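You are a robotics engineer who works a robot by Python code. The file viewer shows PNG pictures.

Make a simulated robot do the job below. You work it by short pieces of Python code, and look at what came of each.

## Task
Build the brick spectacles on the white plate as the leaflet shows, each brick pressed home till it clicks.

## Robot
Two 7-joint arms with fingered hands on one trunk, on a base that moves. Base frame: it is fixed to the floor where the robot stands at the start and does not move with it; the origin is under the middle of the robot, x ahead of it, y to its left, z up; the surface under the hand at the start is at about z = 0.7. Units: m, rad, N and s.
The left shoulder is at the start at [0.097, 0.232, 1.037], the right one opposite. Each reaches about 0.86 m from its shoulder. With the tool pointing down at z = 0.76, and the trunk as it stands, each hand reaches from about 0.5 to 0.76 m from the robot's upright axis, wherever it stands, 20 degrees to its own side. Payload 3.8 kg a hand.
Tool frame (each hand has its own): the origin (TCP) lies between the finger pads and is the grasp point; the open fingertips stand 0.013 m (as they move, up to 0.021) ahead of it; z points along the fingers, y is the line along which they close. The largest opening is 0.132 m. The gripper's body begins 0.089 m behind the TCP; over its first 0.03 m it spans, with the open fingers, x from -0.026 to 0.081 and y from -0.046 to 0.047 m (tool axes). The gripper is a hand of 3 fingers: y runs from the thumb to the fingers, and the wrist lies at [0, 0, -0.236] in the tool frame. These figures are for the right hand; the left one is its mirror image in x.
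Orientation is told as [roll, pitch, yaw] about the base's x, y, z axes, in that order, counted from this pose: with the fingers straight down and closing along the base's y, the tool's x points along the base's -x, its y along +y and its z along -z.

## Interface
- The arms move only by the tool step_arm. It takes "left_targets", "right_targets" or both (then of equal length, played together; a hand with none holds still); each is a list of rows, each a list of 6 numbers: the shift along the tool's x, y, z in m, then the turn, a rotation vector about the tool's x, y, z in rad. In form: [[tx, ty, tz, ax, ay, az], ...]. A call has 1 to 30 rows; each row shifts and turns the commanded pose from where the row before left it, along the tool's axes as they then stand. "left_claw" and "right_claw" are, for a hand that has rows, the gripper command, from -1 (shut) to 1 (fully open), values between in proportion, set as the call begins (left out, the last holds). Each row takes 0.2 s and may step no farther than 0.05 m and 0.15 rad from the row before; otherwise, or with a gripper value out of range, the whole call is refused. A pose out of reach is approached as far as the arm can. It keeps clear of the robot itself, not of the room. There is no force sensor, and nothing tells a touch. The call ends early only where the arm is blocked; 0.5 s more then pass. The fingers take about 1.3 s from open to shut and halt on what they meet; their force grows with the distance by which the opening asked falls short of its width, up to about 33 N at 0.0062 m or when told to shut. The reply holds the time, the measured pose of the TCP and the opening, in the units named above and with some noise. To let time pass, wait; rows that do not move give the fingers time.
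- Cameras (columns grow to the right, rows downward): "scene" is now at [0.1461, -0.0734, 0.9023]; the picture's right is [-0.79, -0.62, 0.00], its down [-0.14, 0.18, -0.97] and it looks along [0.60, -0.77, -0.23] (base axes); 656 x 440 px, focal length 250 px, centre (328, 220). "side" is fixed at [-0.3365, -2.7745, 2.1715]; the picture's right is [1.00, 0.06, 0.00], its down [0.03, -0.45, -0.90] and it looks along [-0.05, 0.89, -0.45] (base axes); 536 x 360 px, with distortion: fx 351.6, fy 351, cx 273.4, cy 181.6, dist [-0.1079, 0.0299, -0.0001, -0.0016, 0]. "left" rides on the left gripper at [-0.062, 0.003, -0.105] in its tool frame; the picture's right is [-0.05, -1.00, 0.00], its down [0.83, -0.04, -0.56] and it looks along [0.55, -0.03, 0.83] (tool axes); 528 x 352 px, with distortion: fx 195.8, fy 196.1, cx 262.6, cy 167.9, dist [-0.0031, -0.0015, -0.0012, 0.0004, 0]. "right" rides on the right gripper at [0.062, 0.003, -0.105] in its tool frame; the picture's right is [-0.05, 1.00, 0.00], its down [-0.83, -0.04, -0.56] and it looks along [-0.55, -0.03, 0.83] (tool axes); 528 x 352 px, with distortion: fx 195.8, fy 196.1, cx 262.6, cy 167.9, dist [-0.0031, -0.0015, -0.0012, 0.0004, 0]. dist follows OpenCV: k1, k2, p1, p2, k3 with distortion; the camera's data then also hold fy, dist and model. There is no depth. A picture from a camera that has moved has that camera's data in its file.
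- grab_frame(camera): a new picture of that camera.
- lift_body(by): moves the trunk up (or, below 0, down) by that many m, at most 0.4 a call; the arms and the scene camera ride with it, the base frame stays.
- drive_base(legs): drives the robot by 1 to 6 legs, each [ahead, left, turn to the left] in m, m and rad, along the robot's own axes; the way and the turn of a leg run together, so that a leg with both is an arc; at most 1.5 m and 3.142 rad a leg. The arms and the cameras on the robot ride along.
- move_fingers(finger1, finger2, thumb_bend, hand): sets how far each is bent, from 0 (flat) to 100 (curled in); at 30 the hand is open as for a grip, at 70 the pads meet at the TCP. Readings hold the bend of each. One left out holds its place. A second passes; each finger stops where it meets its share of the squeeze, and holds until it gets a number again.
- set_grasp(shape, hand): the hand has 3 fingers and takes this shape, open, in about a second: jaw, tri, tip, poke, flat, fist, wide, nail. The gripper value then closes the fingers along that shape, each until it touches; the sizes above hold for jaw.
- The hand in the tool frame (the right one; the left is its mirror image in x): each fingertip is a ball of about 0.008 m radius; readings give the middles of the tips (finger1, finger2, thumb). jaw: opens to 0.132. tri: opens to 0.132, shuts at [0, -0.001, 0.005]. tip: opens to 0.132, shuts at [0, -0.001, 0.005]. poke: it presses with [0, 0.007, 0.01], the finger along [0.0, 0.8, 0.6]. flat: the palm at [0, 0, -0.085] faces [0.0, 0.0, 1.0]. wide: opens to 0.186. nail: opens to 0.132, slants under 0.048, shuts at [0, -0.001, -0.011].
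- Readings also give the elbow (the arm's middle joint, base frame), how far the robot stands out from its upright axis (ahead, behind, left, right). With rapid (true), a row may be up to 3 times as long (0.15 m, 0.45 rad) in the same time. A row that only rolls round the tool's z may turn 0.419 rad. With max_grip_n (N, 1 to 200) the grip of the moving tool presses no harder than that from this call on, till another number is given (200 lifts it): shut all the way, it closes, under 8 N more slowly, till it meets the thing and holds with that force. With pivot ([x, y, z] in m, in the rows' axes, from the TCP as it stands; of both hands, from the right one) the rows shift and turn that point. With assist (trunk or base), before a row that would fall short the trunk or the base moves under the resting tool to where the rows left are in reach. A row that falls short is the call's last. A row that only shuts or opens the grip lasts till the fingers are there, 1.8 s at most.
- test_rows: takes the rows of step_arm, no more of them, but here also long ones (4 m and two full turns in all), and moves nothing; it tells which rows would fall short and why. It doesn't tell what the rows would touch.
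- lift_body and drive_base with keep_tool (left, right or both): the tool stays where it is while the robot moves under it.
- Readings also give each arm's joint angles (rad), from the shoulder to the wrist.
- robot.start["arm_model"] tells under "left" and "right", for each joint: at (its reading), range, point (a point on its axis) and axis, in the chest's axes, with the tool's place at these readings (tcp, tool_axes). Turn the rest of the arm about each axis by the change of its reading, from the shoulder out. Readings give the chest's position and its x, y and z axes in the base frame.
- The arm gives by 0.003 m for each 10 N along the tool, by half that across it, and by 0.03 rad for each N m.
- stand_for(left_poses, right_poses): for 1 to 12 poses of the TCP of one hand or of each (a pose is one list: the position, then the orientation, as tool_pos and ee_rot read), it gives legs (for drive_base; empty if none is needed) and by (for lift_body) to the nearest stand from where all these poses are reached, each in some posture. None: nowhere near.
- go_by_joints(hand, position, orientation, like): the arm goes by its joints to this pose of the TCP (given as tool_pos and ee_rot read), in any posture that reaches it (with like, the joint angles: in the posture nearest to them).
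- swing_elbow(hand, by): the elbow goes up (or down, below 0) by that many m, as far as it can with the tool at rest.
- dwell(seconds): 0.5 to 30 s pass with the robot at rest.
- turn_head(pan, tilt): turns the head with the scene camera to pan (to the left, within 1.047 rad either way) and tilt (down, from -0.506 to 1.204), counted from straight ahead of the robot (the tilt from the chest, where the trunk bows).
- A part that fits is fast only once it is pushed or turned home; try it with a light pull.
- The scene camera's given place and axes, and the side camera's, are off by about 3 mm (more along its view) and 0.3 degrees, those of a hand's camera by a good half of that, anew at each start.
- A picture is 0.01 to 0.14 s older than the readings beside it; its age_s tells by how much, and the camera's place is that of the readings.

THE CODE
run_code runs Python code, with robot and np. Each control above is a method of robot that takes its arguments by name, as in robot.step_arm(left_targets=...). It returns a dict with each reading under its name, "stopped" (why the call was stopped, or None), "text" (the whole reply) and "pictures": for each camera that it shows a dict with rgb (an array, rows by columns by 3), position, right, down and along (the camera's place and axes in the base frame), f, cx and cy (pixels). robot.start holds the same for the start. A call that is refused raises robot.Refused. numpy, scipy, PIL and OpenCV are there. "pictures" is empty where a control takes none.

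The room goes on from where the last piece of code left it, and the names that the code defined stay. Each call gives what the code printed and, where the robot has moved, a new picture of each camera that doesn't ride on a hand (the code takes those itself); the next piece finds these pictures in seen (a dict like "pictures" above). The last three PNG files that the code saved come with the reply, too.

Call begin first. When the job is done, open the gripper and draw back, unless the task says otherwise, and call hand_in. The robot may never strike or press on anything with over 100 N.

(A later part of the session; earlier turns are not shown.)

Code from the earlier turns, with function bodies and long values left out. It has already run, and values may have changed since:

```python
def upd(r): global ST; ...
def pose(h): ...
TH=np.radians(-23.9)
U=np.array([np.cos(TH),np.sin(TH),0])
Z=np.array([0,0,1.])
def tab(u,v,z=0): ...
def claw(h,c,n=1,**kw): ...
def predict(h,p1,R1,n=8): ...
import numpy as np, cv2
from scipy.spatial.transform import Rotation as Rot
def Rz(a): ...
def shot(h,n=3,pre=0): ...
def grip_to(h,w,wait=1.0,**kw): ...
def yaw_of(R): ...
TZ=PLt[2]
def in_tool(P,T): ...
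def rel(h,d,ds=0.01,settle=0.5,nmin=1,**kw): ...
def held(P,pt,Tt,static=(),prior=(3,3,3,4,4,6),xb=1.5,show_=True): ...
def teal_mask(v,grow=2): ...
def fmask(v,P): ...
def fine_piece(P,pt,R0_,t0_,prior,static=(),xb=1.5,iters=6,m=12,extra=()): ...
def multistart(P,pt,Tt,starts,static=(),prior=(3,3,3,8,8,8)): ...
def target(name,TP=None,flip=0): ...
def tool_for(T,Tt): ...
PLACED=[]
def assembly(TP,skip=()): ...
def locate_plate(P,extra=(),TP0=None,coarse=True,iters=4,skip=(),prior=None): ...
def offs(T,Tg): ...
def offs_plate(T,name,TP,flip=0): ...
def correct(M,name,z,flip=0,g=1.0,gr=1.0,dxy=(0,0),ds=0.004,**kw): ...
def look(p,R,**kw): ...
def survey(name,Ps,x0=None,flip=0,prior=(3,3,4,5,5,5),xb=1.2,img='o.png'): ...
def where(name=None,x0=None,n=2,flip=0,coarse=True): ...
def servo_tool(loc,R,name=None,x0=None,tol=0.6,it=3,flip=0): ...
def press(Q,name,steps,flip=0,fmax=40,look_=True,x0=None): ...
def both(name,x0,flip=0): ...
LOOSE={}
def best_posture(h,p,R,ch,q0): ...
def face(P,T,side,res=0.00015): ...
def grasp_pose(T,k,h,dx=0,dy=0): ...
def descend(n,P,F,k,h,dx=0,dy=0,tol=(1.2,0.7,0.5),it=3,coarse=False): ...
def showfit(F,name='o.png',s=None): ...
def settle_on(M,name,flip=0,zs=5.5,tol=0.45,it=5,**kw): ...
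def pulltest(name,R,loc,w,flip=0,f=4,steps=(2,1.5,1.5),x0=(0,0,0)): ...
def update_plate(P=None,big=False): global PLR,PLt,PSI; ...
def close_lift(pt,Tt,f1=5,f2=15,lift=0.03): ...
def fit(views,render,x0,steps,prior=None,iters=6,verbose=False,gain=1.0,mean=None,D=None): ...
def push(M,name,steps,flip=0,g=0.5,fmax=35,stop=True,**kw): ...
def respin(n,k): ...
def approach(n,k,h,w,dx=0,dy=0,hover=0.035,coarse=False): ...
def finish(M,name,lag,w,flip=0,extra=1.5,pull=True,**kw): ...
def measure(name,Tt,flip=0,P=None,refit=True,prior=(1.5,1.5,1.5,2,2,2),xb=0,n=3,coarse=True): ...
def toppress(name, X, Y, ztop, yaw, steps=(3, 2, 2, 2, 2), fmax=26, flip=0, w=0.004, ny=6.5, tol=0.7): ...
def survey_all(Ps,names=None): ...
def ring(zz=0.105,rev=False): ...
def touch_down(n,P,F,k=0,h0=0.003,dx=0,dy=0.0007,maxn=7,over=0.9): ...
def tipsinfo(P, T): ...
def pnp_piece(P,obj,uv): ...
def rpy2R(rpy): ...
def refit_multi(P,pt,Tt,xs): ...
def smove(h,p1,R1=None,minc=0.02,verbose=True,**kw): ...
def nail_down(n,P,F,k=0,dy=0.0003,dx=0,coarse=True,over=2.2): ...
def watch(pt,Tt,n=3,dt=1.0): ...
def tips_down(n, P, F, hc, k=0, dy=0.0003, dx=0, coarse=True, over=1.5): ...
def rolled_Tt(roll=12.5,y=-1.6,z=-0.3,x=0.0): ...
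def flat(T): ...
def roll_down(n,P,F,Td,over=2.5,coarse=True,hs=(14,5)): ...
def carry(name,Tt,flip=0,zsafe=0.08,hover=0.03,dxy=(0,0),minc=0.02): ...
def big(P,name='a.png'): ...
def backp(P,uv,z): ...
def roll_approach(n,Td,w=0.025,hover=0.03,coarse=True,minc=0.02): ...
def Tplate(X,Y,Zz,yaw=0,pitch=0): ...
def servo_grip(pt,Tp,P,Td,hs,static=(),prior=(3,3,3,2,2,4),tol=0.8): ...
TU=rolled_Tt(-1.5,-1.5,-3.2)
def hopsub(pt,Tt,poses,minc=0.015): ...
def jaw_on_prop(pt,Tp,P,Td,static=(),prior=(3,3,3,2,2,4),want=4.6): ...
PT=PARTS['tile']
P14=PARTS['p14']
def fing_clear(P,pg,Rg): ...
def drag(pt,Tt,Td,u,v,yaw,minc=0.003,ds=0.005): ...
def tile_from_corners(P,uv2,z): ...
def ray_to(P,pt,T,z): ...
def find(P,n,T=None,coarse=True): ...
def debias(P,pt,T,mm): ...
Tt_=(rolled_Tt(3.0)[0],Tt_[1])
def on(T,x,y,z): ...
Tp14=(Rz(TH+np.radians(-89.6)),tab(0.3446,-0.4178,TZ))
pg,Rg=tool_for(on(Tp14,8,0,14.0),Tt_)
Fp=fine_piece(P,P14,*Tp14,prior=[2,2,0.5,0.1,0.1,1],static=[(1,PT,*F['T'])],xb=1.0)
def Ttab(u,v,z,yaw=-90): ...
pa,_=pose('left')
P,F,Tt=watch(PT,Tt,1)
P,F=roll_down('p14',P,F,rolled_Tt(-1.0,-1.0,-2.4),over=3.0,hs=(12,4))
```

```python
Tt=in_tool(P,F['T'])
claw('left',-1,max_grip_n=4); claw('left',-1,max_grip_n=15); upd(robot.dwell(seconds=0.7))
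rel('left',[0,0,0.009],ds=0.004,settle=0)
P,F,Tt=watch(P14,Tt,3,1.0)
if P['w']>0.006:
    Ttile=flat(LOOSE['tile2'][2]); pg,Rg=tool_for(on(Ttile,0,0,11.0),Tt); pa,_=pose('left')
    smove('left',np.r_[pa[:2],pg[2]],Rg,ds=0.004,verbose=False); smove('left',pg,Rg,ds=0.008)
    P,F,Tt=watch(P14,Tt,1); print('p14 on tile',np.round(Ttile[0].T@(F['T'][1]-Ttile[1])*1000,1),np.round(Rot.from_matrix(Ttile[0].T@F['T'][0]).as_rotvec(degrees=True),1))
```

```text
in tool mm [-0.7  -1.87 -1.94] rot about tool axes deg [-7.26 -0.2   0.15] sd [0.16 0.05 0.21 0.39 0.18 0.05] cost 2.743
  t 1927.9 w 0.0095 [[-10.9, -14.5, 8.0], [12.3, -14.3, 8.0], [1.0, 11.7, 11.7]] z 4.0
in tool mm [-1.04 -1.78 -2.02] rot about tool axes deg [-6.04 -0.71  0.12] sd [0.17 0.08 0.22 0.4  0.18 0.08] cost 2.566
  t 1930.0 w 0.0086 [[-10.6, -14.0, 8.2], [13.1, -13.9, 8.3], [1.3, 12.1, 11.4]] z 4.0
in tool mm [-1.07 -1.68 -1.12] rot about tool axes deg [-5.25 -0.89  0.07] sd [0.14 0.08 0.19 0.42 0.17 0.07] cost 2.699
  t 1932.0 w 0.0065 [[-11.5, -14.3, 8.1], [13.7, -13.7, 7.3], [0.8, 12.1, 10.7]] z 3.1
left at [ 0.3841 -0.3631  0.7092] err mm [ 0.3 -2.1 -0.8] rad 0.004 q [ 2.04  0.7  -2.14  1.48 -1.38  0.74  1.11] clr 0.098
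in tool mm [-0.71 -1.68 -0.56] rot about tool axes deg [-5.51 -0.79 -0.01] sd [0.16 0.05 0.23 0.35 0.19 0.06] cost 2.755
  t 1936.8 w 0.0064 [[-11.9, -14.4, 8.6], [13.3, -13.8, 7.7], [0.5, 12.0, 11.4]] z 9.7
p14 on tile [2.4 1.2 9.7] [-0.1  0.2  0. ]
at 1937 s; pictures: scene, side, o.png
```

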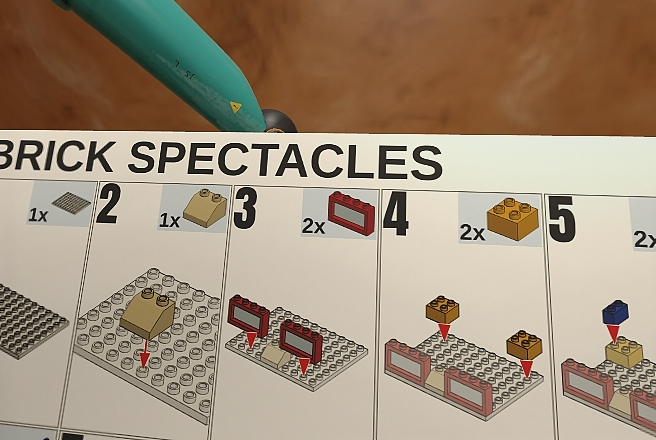

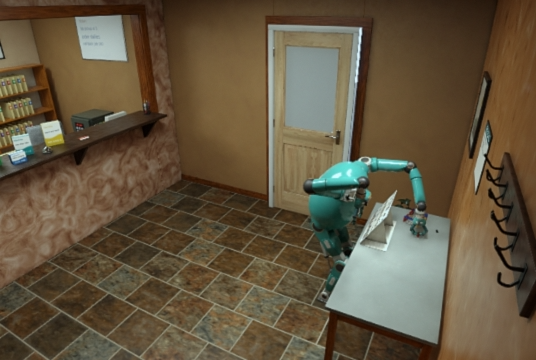

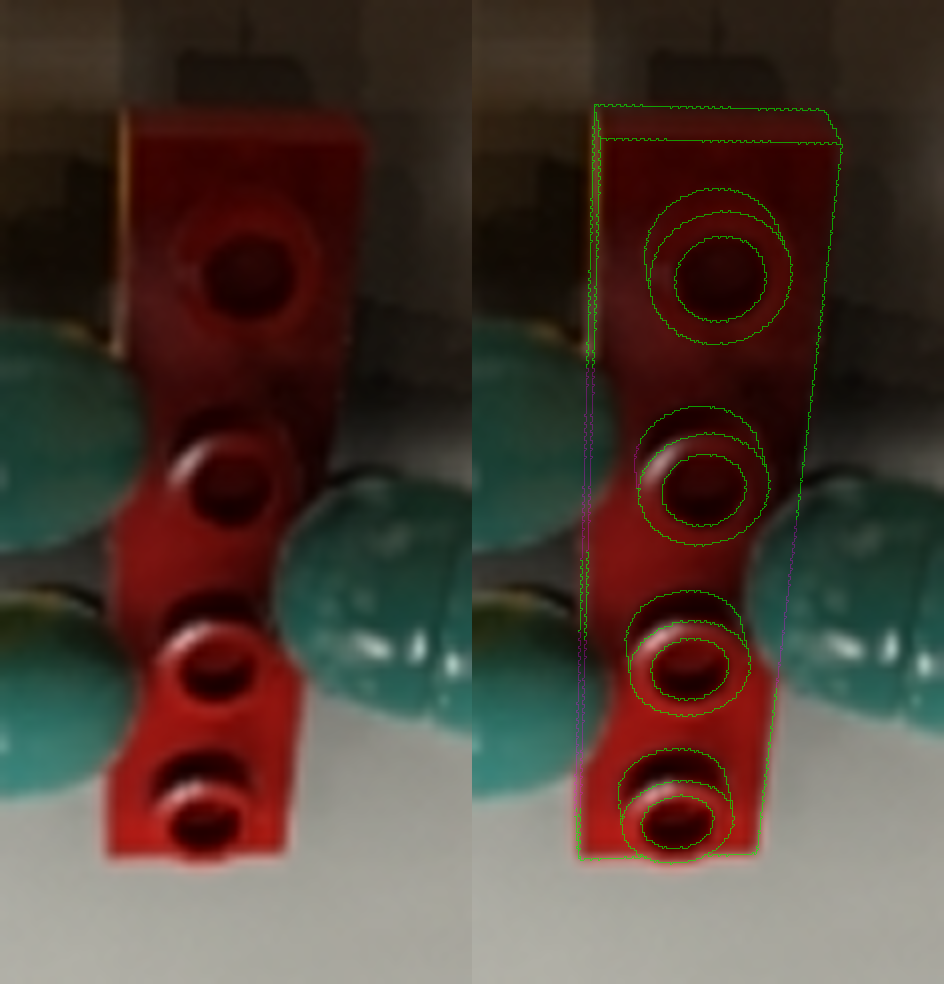

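```python
rel('left',Ttile[0]@[-0.001,-0.0008,-0.0035],ds=0.0015)
P,F,Tt=watch(P14,Tt,1); Tp=F['T']
grip_to('left',0.025,wait=1.0); rel('left',[0,0,0.045],ds=0.006)
upd(robot.set_grasp(shape='jaw',hand='left')); grip_to('left',0.027,wait=1.5)
TJ=rolled_Tt(-1.2,-0.8,9.8,x=0.5); Tp=(Rz(yaw_of(Tp[0])),np.r_[Tp[1][:2],TZ+0.0064])
pg,Rg=tool_for(Tp,TJ); smove('left',pg+0.022*Z,Rg,ds=0.01)
P=shot('left'); F=held(P,P14,in_tool(P,Tp),prior=(3,3,3,1,1,4)); Tp=F['T']; print('p14 on tile',np.round(Ttile[0].T@(Tp[1]-Ttile[1])*1000,1),np.round(Rot.from_matrix(Ttile[0].T@Tp[0]).as_rotvec(degrees=True),1)); big(P)
```

```text
in tool mm [-0.85 -1.66 -0.76] rot about tool axes deg [-5.48 -0.93  0.02] sd [0.21 0.06 0.28 0.39 0.21 0.06] cost 2.782
  t 1939.4 w 0.0064 [[-11.8, -14.3, 8.4], [13.4, -13.7, 7.6], [0.6, 12.0, 11.2]] z 6.5
left at [ 0.3834 -0.3616  0.7398] err mm [-0.6 -0.8  1.4] rad 0.004 q [ 2.04  0.72 -2.05  1.39 -1.2   0.93  0.92] clr 0.106
in tool mm [-0.84 -2.58 32.86] rot about tool axes deg [ 1.62 -0.24  0.25] sd [0.15 0.04 0.26 0.24 0.21 0.07] cost 3.066
p14 on tile [0.5 0.8 6.7] [ 0.4  0.  -0.2]
at 1952 s; pictures: scene, side, o.png, a.png
```

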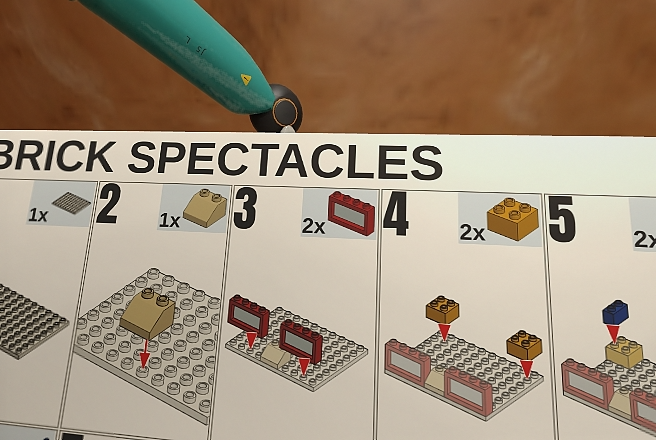

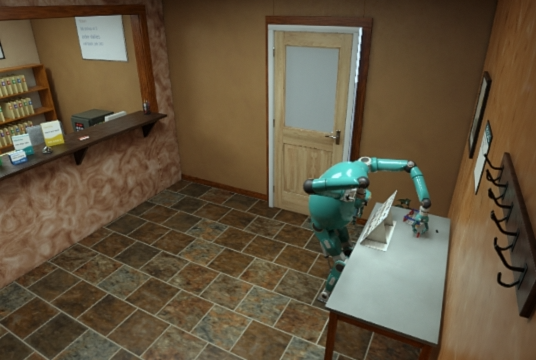

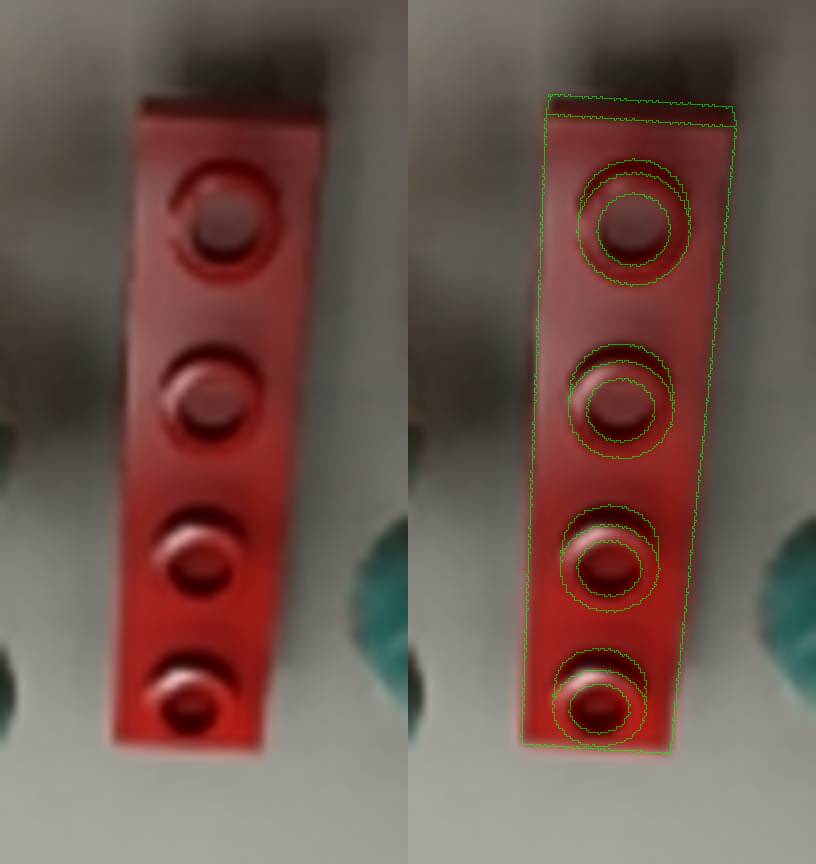

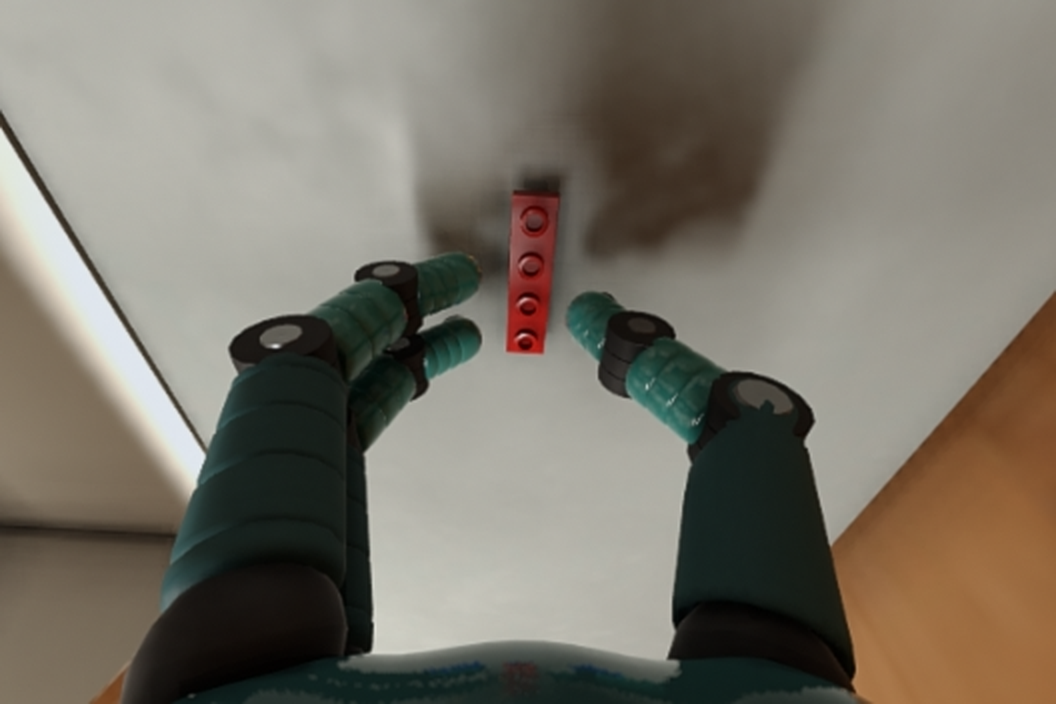

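```python
P,F,Tp=jaw_on_prop(P14,Tp,P,TJ,prior=(3,3,3,0.5,0.5,4))
Tt=F['Tt']
assert Tt[1][2]<0.0108
claw('left',-1,max_grip_n=6); claw('left',-1,max_grip_n=15); upd(robot.dwell(seconds=0.7))
P,F,Tt=watch(P14,Tt,1)
rel('left',[0,0,0.005],ds=0.002,settle=1.5)
P,F,Tt=watch(P14,Tt,1)
rel('left',[0,0,0.008],ds=0.003); rel('left',-0.018*U,ds=0.005)
P,F,Tt=watch(P14,Tt,1); big(P)
```

```text
in tool mm [ 0.84 -1.02 19.7 ] rot about tool axes deg [ 1.26 -0.31  0.23] sd [0.1  0.03 0.16 0.12 0.11 0.06] cost 2.944
   h 10 err [-0.1 -0.4  0.1] [[-12.9, -21.8, 14.2], [12.2, -21.3, 15.3], [-1.0, 22.1, 14.9]]
in tool mm [ 1.52 -0.11 11.74] rot about tool axes deg [ 1.59  0.36 -0.3 ] sd [0.13 0.03 0.2  0.18 0.15 0.08] cost 2.944
   h 2.5 err [-1.1 -0.5  0.6] [[-13.7, -20.9, 6.5], [11.4, -20.7, 7.3], [-1.4, 22.9, 6.8]]
in tool mm [ 0.09 -0.92 11.83] rot about tool axes deg [ 1.08 -0.11 -0.05] sd [0.12 0.03 0.19 0.17 0.16 0.08] cost 2.89
   h 2.5 err [0.3 0.3 0.5] [[-12.2, -21.8, 6.3], [12.9, -21.5, 7.4], [-0.1, 22.0, 7.1]]
in tool mm [ 0.07 -0.94 10.75] rot about tool axes deg [ 1.17 -0.1  -0.07] sd [0.14 0.03 0.21 0.17 0.15 0.08] cost 2.905
[[-12.2, -21.8, 5.3], [12.9, -21.5, 6.3], [-0.1, 22.0, 6.0]]
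in tool mm [ 0.21 -0.88  9.44] rot about tool axes deg [ 1.23 -0.09 -0.06] sd [0.13 0.03 0.19 0.17 0.13 0.07] cost 2.802
[[-12.3, -21.8, 4.0], [12.8, -21.5, 5.0], [-0.2, 22.0, 4.7]]
in tool mm [ 0.21 -1.28  8.42] rot about tool axes deg [ 3.19 -0.33  1.88] sd [0.2  0.06 0.28 0.35 0.22 0.07] cost 3.141
  t 1969.5 w 0.0127 [[-12.7, -13.3, 4.3], [12.6, -13.7, 4.6], [-1.1, 14.1, 4.5]] z 8.4
in tool mm [ 0.29 -1.24  8.54] rot about tool axes deg [ 3.03 -0.28  1.83] sd [0.19 0.06 0.27 0.36 0.21 0.07] cost 3.097
  t 1972.9 w 0.0126 [[-12.8, -13.2, 4.4], [12.5, -13.7, 4.6], [-1.2, 14.1, 4.7]] z 11.5
in tool mm [ 0.29 -1.73  8.88] rot about tool axes deg [ 1.16 -0.29  1.58] sd [0.12 0.06 0.18 0.43 0.15 0.07] cost 3.04
  t 1977.1 w 0.0116 [[-12.1, -13.8, 4.2], [11.6, -13.7, 4.3], [-1.0, 14.5, 4.3]] z 18.4
at 1977 s; pictures: scene, side, o.png, a.png
```

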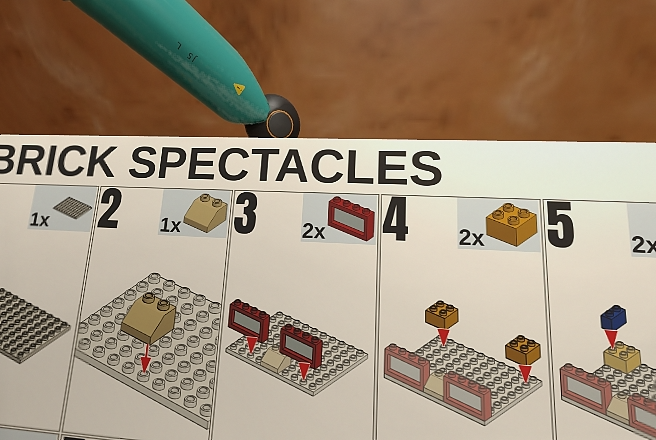

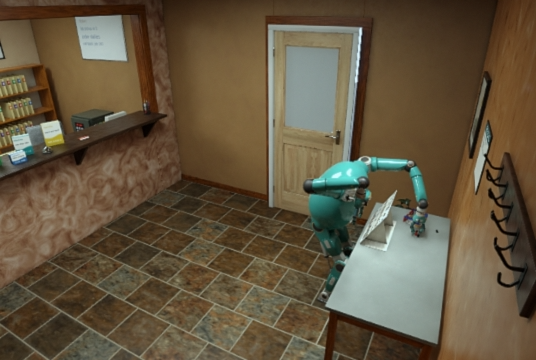

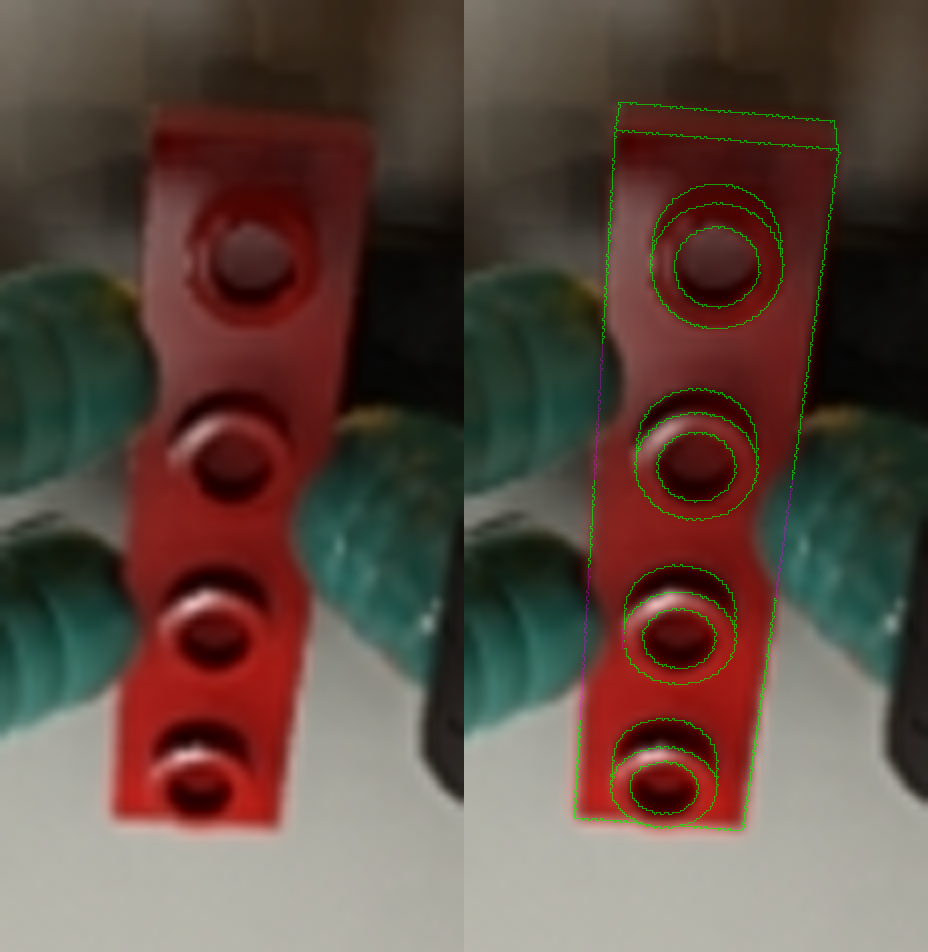

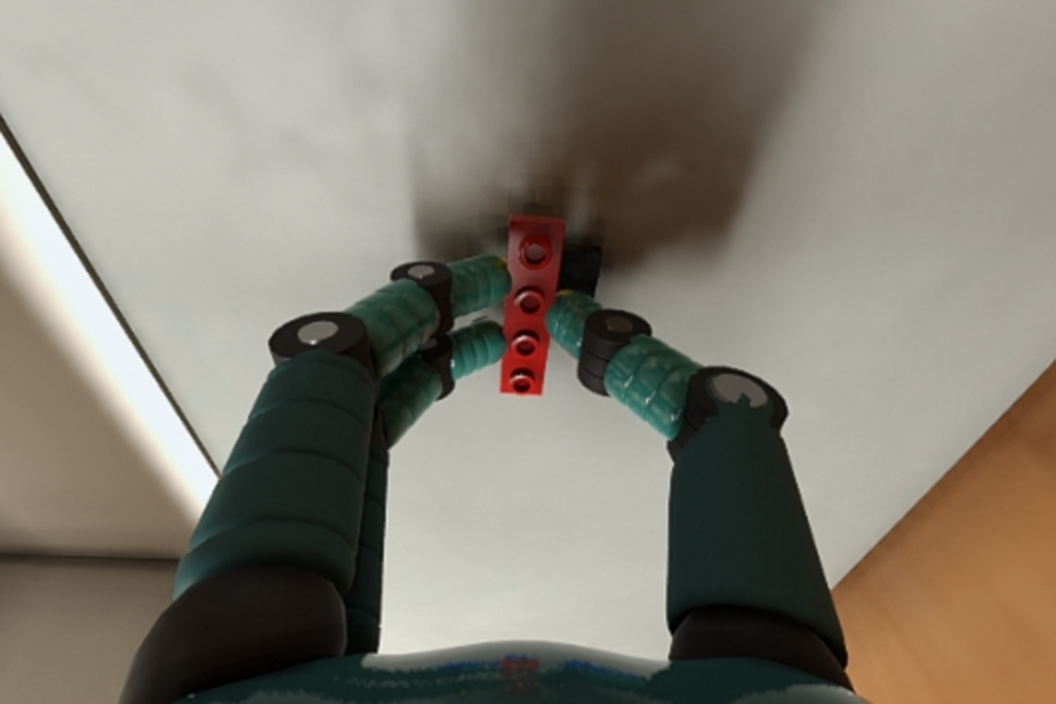

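```python
claw('left',-1,max_grip_n=22)
carry('bridge',Tt,zsafe=0.082,hover=0.02)
M=measure('bridge',Tt); assert M['P']['w']>0.009 and np.abs(M['d'][:2]).max()<6
correct(M,'bridge',11,gr=0.7); M=measure('bridge',M['Tt'])
M=settle_on(M,'bridge',zs=6.0,tol=0.35,it=6); showfit(M['F']); big(M['P']); print(tipsinfo(M['P'],M['T']).tolist())
```

```text
left at [ 0.3664 -0.3625  0.7911] err mm [-2.8 -1.8  0. ] rad 0.0 q [ 2.16  0.79 -2.06  1.55 -1.21  0.95  1.  ] clr 0.098
left at [ 0.2802 -0.1403  0.7918] err mm [0.  1.6 0.7] rad 0.005 q [ 2.06  1.45 -2.1   1.92 -1.44  0.96  0.51] clr 0.087
left at [ 0.282  -0.1413  0.7731] err mm [ 1.3 -0.  -0.8] rad 0.009 q [ 2.02  1.42 -2.1   1.91 -1.48  0.92  0.53] clr 0.085
off XYZ [ 2.95  1.   20.45] rot [ 1.25 -0.83  0.2 ] | plate [-3.5 -0.6 -1.1] [-0.12 -0.23  0.07] 3.28 | in tool mm [ 0.43 -1.25  8.65] rot about tool axes deg [1.98 0.72 1.12] 3.645
off XYZ [-1.05 -0.5  10.27] rot [1.88 0.12 0.18] | plate [-1.2  0.2 -0. ] [-0.14 -0.09 -0.02] 3.135 | in tool mm [ 0.47 -1.41  8.77] rot about tool axes deg [3.46 0.43 1.16] 3.486
off XYZ [-0.04  0.39  6.16] rot [ 0.61 -0.15  0.17] | plate [-2.2  1.  -0.2] [-0.14 -0.09 -0.01] 3.1 | in tool mm [ 0.5  -1.45  8.79] rot about tool axes deg [4.08 0.5  1.18] 3.571
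off XYZ [-0.02  0.41  6.15] rot [ 0.77 -0.17  0.17] | plate [-2.2  1.  -0.2] [-0.14 -0.08 -0.01] 3.12 | in tool mm [ 0.5  -1.47  8.79] rot about tool axes deg [4.24 0.51 1.18] 3.577
off XYZ [-0.12  0.21  5.17] rot [ 0.27  0.09 -0.35] | plate [-2.9  0.7  0.5] [-0.17 -0.11 -0.02] 3.147 | in tool mm [ 0.49 -1.5   8.77] rot about tool axes deg [4.4  0.54 1.2 ] 3.592
[[-12.0, -13.4, 4.6], [11.3, -13.3, 4.8], [-0.9, 13.9, 4.7]]
at 1998 s; pictures: scene, side, o.png, a.png
```

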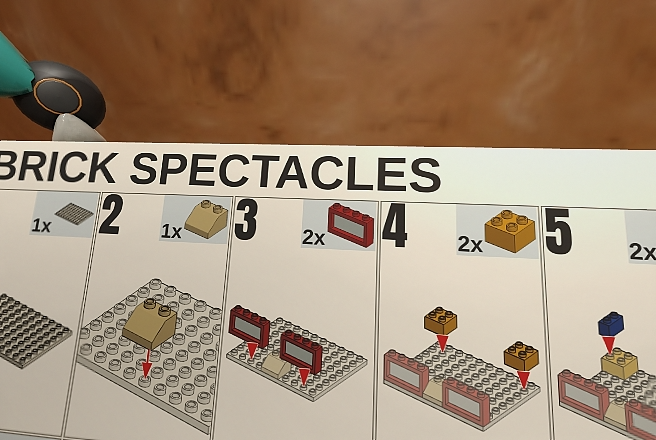

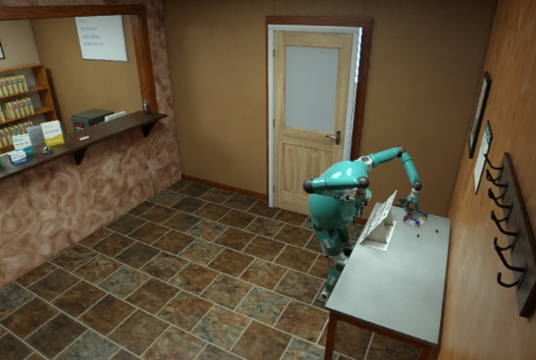

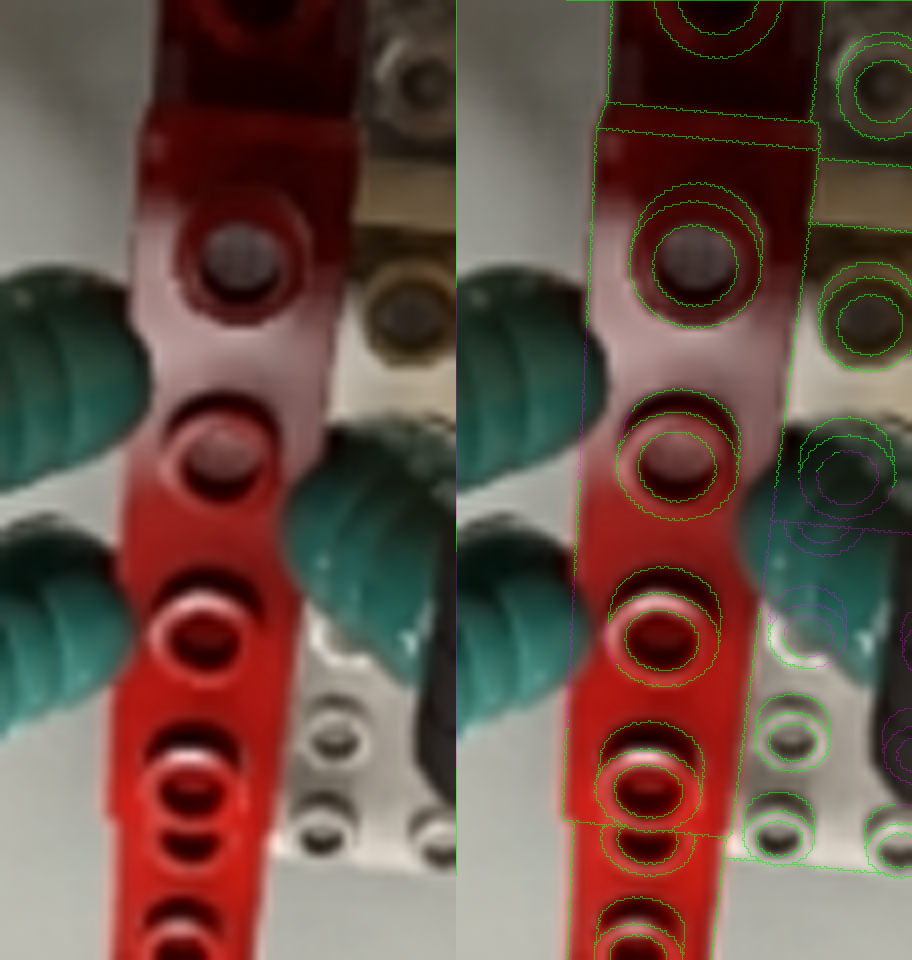

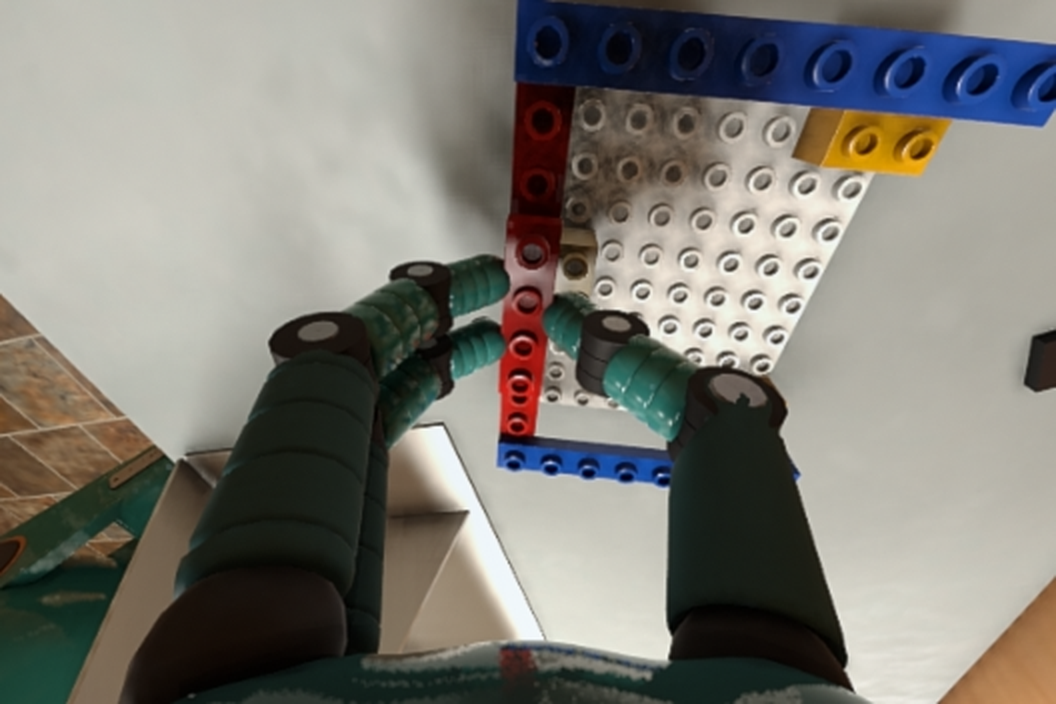

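```python
M,lag=push(M,'bridge',[1,1,1,1,1,1,1,1.2,1.2,1.2,1.2],fmax=20); showfit(M['F']); print(tipsinfo(M['P'],M['T']).tolist())
```

```text
off XYZ [-0.1   0.21  5.15] rot [ 0.32  0.06 -0.35] | plate [-2.9  0.7  0.5] [-0.17 -0.11 -0.01] 3.137 | in tool mm [ 0.5  -1.5   8.79] rot about tool axes deg [4.45 0.57 1.19] 3.571
    cmd 1 tool moved [ 0.01  0.   -0.01] F~ 3.3 ft z [5.3 4.9 3. ]
off XYZ [-0.08  0.22  5.13] rot [ 0.32  0.07 -0.36] | plate [-2.9  0.7  0.5] [-0.17 -0.11 -0.02] 3.114 | in tool mm [ 0.51 -1.5   8.8 ] rot about tool axes deg [4.45 0.57 1.2 ] 3.552
    cmd 2 tool moved [ 0.02  0.01 -0.01] F~ 6.6 ft z [5.3 4.9 3. ]
off XYZ [0.24 0.12 3.18] rot [ 0.32 -0.03 -0.08] | plate [-3.2  1.5  0.3] [-0.19 -0.1  -0.16] 3.119 | in tool mm [ 0.51 -1.48  8.77] rot about tool axes deg [4.43 0.66 1.07] 3.542
    cmd 3 tool moved [ 0.35 -0.07 -2.  ] F~ 3.3 ft z [5.3 4.9 3. ]
off XYZ [0.26 0.14 2.89] rot [ 0.15 -0.22 -0.07] | plate [-3.5  1.3  0.3] [-0.17 -0.09 -0.27] 3.121 | in tool mm [ 0.55 -1.56  8.74] rot about tool axes deg [4.28 0.84 1.18] 3.546
    cmd 4 tool moved [ 0.32 -0.13 -2.31] F~ 5.6 ft z [5.3 4.9 3. ]
off XYZ [0.38 0.14 2.24] rot [ 0.08 -0.26 -0.02] | plate [-1.5  1.4  0.1] [-0.14 -0.1  -0.27] 3.129 | in tool mm [ 0.64 -1.47  8.54] rot about tool axes deg [4.18 0.88 1.14] 3.537
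    cmd 5 tool moved [ 0.35 -0.06 -3.16] F~ 6.1 ft z [5.3 4.9 3.1]
off XYZ [0.28 0.16 2.39] rot [ 0.15 -0.17 -0.03] | plate [-1.6  1.5  0.1] [-0.15 -0.09 -0.27] 3.165 | in tool mm [ 0.55 -1.48  8.4 ] rot about tool axes deg [4.24 0.8  1.14] 3.591
    cmd 6 tool moved [ 0.34 -0.06 -3.15] F~ 9.5 ft z [5.3 4.9 3.1]
off XYZ [0.45 0.14 2.03] rot [ 0.16 -0.33 -0.04] | plate [-1.5  1.5  0.1] [-0.15 -0.09 -0.27] 3.124 | in tool mm [ 0.71 -1.44  8.57] rot about tool axes deg [4.26 0.96 1.16] 3.495
    cmd 7 tool moved [ 0.35 -0.03 -3.35] F~ 12.2 ft z [5.3 4.9 3.1]
off XYZ [0.37 0.08 0.24] rot [-0.01  0.03 -0.08] | plate [-1.7  1.2  0.5] [-0.2  -0.07 -0.29] 3.104 | in tool mm [ 0.77 -1.47  8.49] rot about tool axes deg [4.04 0.56 1.2 ] 3.569
    cmd 8.2 tool moved [ 0.21 -0.14 -5.21] F~ 10.0 ft z [5.3 4.9 3.1]
off XYZ [ 0.37  0.08 -0.5 ] rot [ 0.2  -0.42 -0.07] | plate [-2.6  0.8 -0.9] [-0.16 -0.1  -0.32] 3.091 | in tool mm [ 0.66 -1.43  8.3 ] rot about tool axes deg [4.28 1.05 1.23] 3.5
    cmd 9.399999999999999 tool moved [ 0.31 -0.11 -6.15] F~ 10.8 ft z [5.3 4.9 3.1]
off XYZ [ 0.37  0.1  -0.65] rot [ 0.63 -0.3  -0.06] | plate [-2.6  0.7 -0.8] [-0.21 -0.12 -0.29] 3.195 | in tool mm [ 0.79 -1.41  8.19] rot about tool axes deg [4.66 0.9  1.18] 3.649
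    cmd 10.599999999999998 tool moved [ 0.17 -0.09 -6.4 ] F~ 14.0 ft z [5.3 4.9 3.1]
[[-12.3, -13.4, 4.2], [11.0, -13.3, 4.2], [-1.3, 13.2, 4.0]]
at 2018 s; pictures: scene, side, o.png
```

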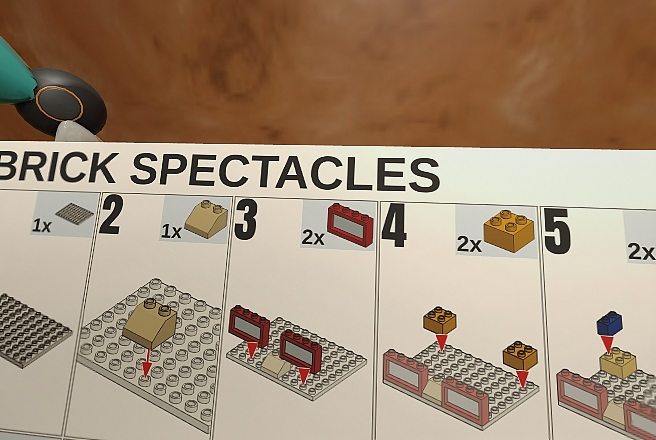

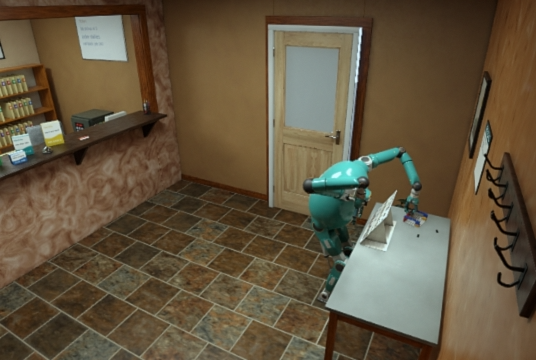

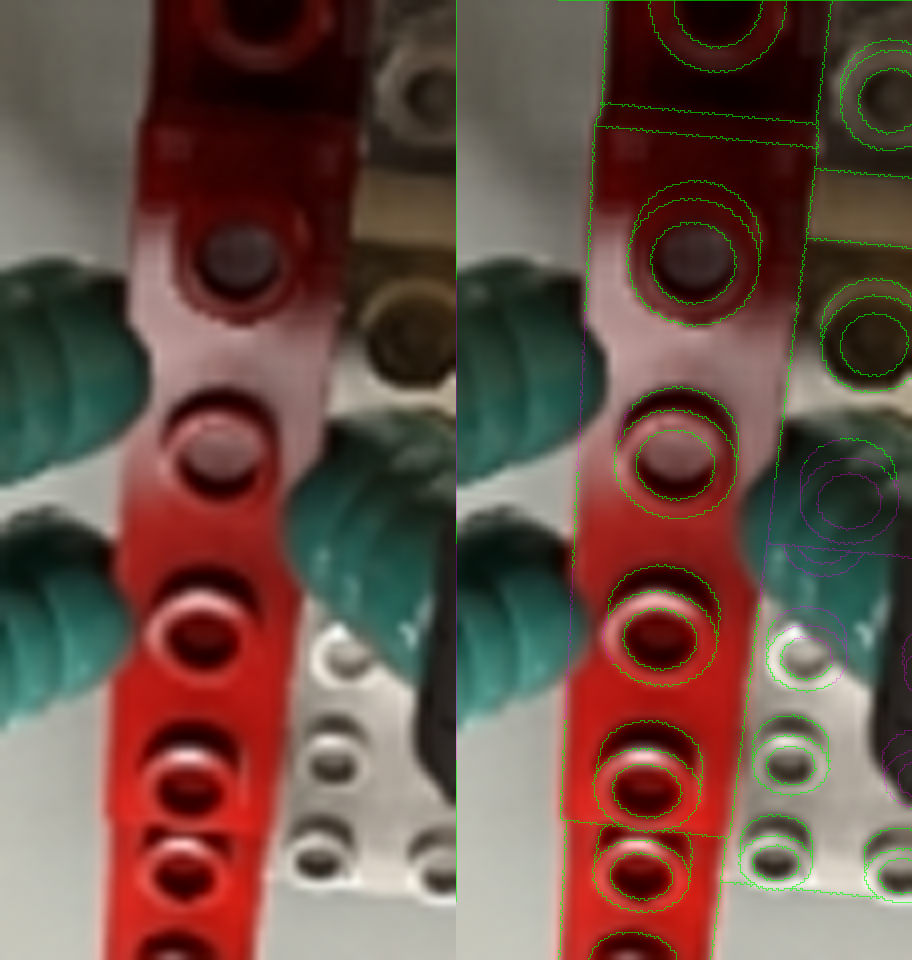

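```python
M,lag2=push(M,'bridge',[1.2,1.0],stop=False)
ok,M=finish(M,'bridge',lag+lag2,0.026,extra=0)
if ok:
    PLACED.append('bridge'); rel('left',[0,0,0.012],ds=0.01); FP=update_plate(); Pq=shot('left'); big(Pq); Fs=survey('bridge',[Pq],[0,0,0])
```

```text
off XYZ [ 0.46  0.11 -0.79] rot [ 0.78 -0.41 -0.08] | plate [-2.8 -0.6  0.1] [-0.19 -0.14 -0.33] 3.153 | in tool mm [ 0.89 -1.41  7.94] rot about tool axes deg [4.78 1.02 1.19] 3.588
    cmd 1.2 tool moved [-0.01 -0.01 -0.39] F~ 2.7 ft z [5.3 4.9 3.1]
off XYZ [ 0.46  0.15 -0.82] rot [ 1.13 -0.37 -0.08] | plate [-2.8 -0.6  0.1] [-0.19 -0.19 -0.37] 3.059 | in tool mm [ 0.73 -1.36  7.63] rot about tool axes deg [5.12 1.05 1.24] 3.421
    cmd 2.2 tool moved [ 0.16  0.05 -0.73] F~ 4.9 ft z [5.3 4.9 3.1]
off XYZ [ 0.26  0.13 -0.39] rot [ 1.1  -0.2  -0.22] | plate [-2.9  0.7 -0.8] [-0.2  -0.15 -0.37] 3.134 | in tool mm [ 0.57 -2.36  9.45] rot about tool axes deg [5.03 0.83 1.36] 3.668
    pull 2 plate tilt 0.25
off XYZ [ 0.33  0.14 -0.52] rot [ 1.2  -0.5  -0.16] | plate [-2.8 -1.1  2.2] [-1.08 -0.15 -0.16] 3.121 | in tool mm [ 0.63 -2.18  9.66] rot about tool axes deg [4.24 1.13 1.11] 3.605
    pull 3.5 plate tilt 1.09
FAST
plate moved [-2.7  0.5  0.9] [-0.12 -0.14 -0.62] cost 3.282
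plate [-0.1 -0.1  0.9] [-0.12 -0.15 -0.01] 3.219
bridge off XYZ [ 0.43  0.37 -0.82] rot [ 2.55 -0.77 -0.17] sd [0.18 0.06 0.34 0.45 0.32 0.06] 3.784
at 2039 s; pictures: scene, side, a.png, o.png
```

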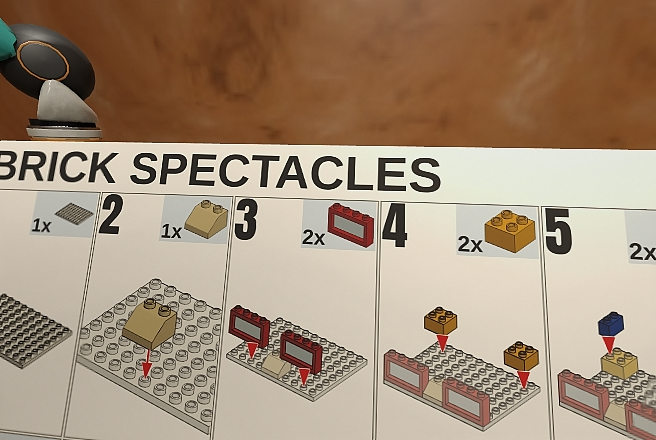

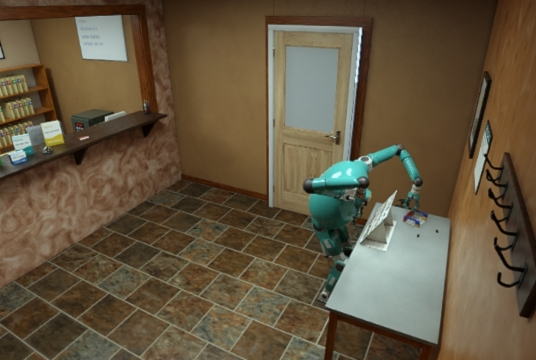

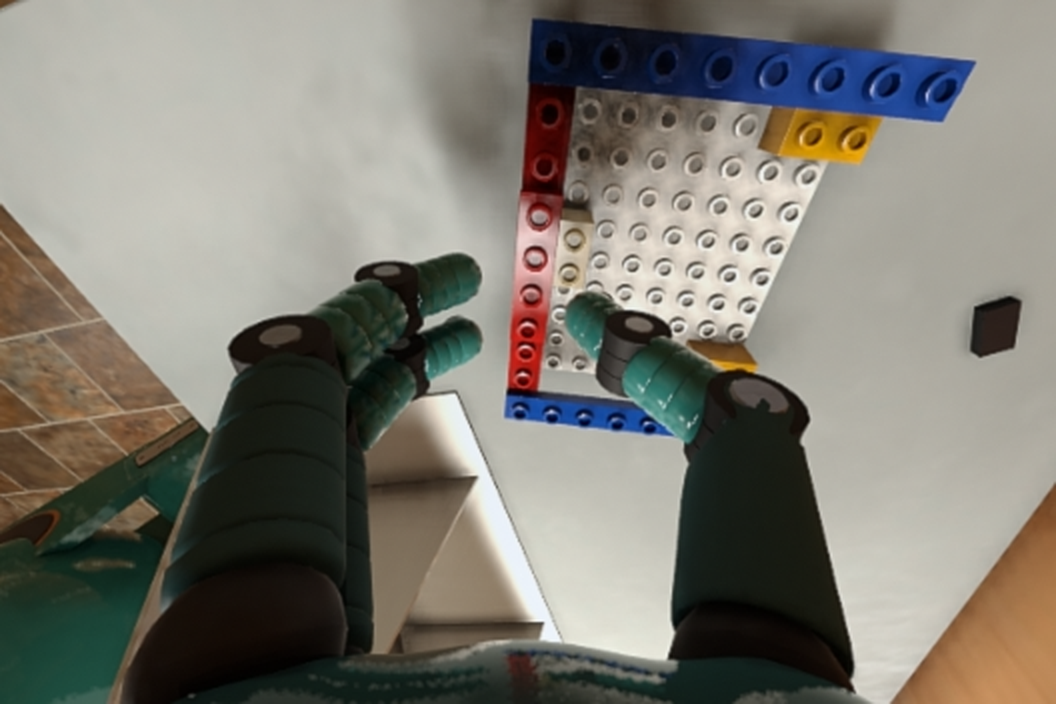

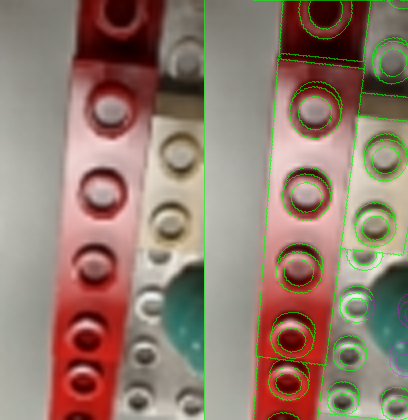

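```python
rel('left',[0,0,0.025],ds=0.01)
for rl in (3,5,7):
    Td=rolled_Tt(rl,-1.3,-2.5); pg,Rg=tool_for(flat(LOOSE['tile1'][2]),Td); w_,mm_,ee_,q_=predict('left',pg,Rg); print(rl,w_,round(mm_,2),round(ee_,4),np.round(q_,2))
T1=rolled_Tt(6,-1.3,-2.2); pg,Rg=tool_for(flat(LOOSE['tile1'][2]),T1)
smove('left',np.r_[pg[:2]-0.02*U[:2],TZ+0.115],Rg,ds=0.025)
upd(robot.set_grasp(shape='nail',hand='left')); grip_to('left',0.026,wait=1.0)
smove('left',pg+0.03*Z,Rg,ds=0.012)
P=shot('left'); F=find(P,'tile1'); F=find(P,'tile1'); showfit(F); big(P)
```

```text
3 {'upper': 0.029, 'fore': 0.048, 'hand': 0.049, 'cam': 0.088, 'fing': 0.024} 0.44 0.0 [ 1.72  0.55 -1.85  0.48 -1.11  1.1   0.49]
5 {'upper': 0.042, 'fore': 0.062, 'hand': 0.052, 'cam': 0.091, 'fing': 0.024} 0.53 0.0 [ 1.73  0.61 -1.87  0.61 -1.16  1.03  0.58]
7 {'upper': 0.053, 'fore': 0.072, 'hand': 0.055, 'cam': 0.095, 'fing': 0.024} 0.53 0.0 [ 1.75  0.65 -1.89  0.71 -1.2   0.97  0.65]
left at [ 0.4862 -0.2379  0.8167] err mm [-1.8 -0.2  1.5] rad 0.003 q [ 2.03  0.88 -1.96  1.11 -1.18  1.07  0.8 ] clr 0.045
left at [ 0.5092 -0.236   0.7284] err mm [1.7 0.4 0.6] rad 0.004 q [ 1.83  0.7  -1.92  0.79 -1.16  1.01  0.67] clr 0.022
tile1 iou 0 at [ 0.508  -0.2363  0.7002] -75.9 raw z -1.2 moved mm [-0.5  0.7  0.1] cost 2.375 | in tool mm [ 0.1   4.2  27.99] rot about tool axes deg [-6.31 -0.08  0.38]
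tile1 iou 0 at [ 0.5081 -0.2363  0.7002] -76.0 raw z -1.2 moved mm [ 0. -0.  0.] cost 2.38 | in tool mm [ 0.11  4.2  28.  ] rot about tool axes deg [-6.28 -0.08  0.49]
at 2052 s; pictures: scene, side, o.png, a.png
```

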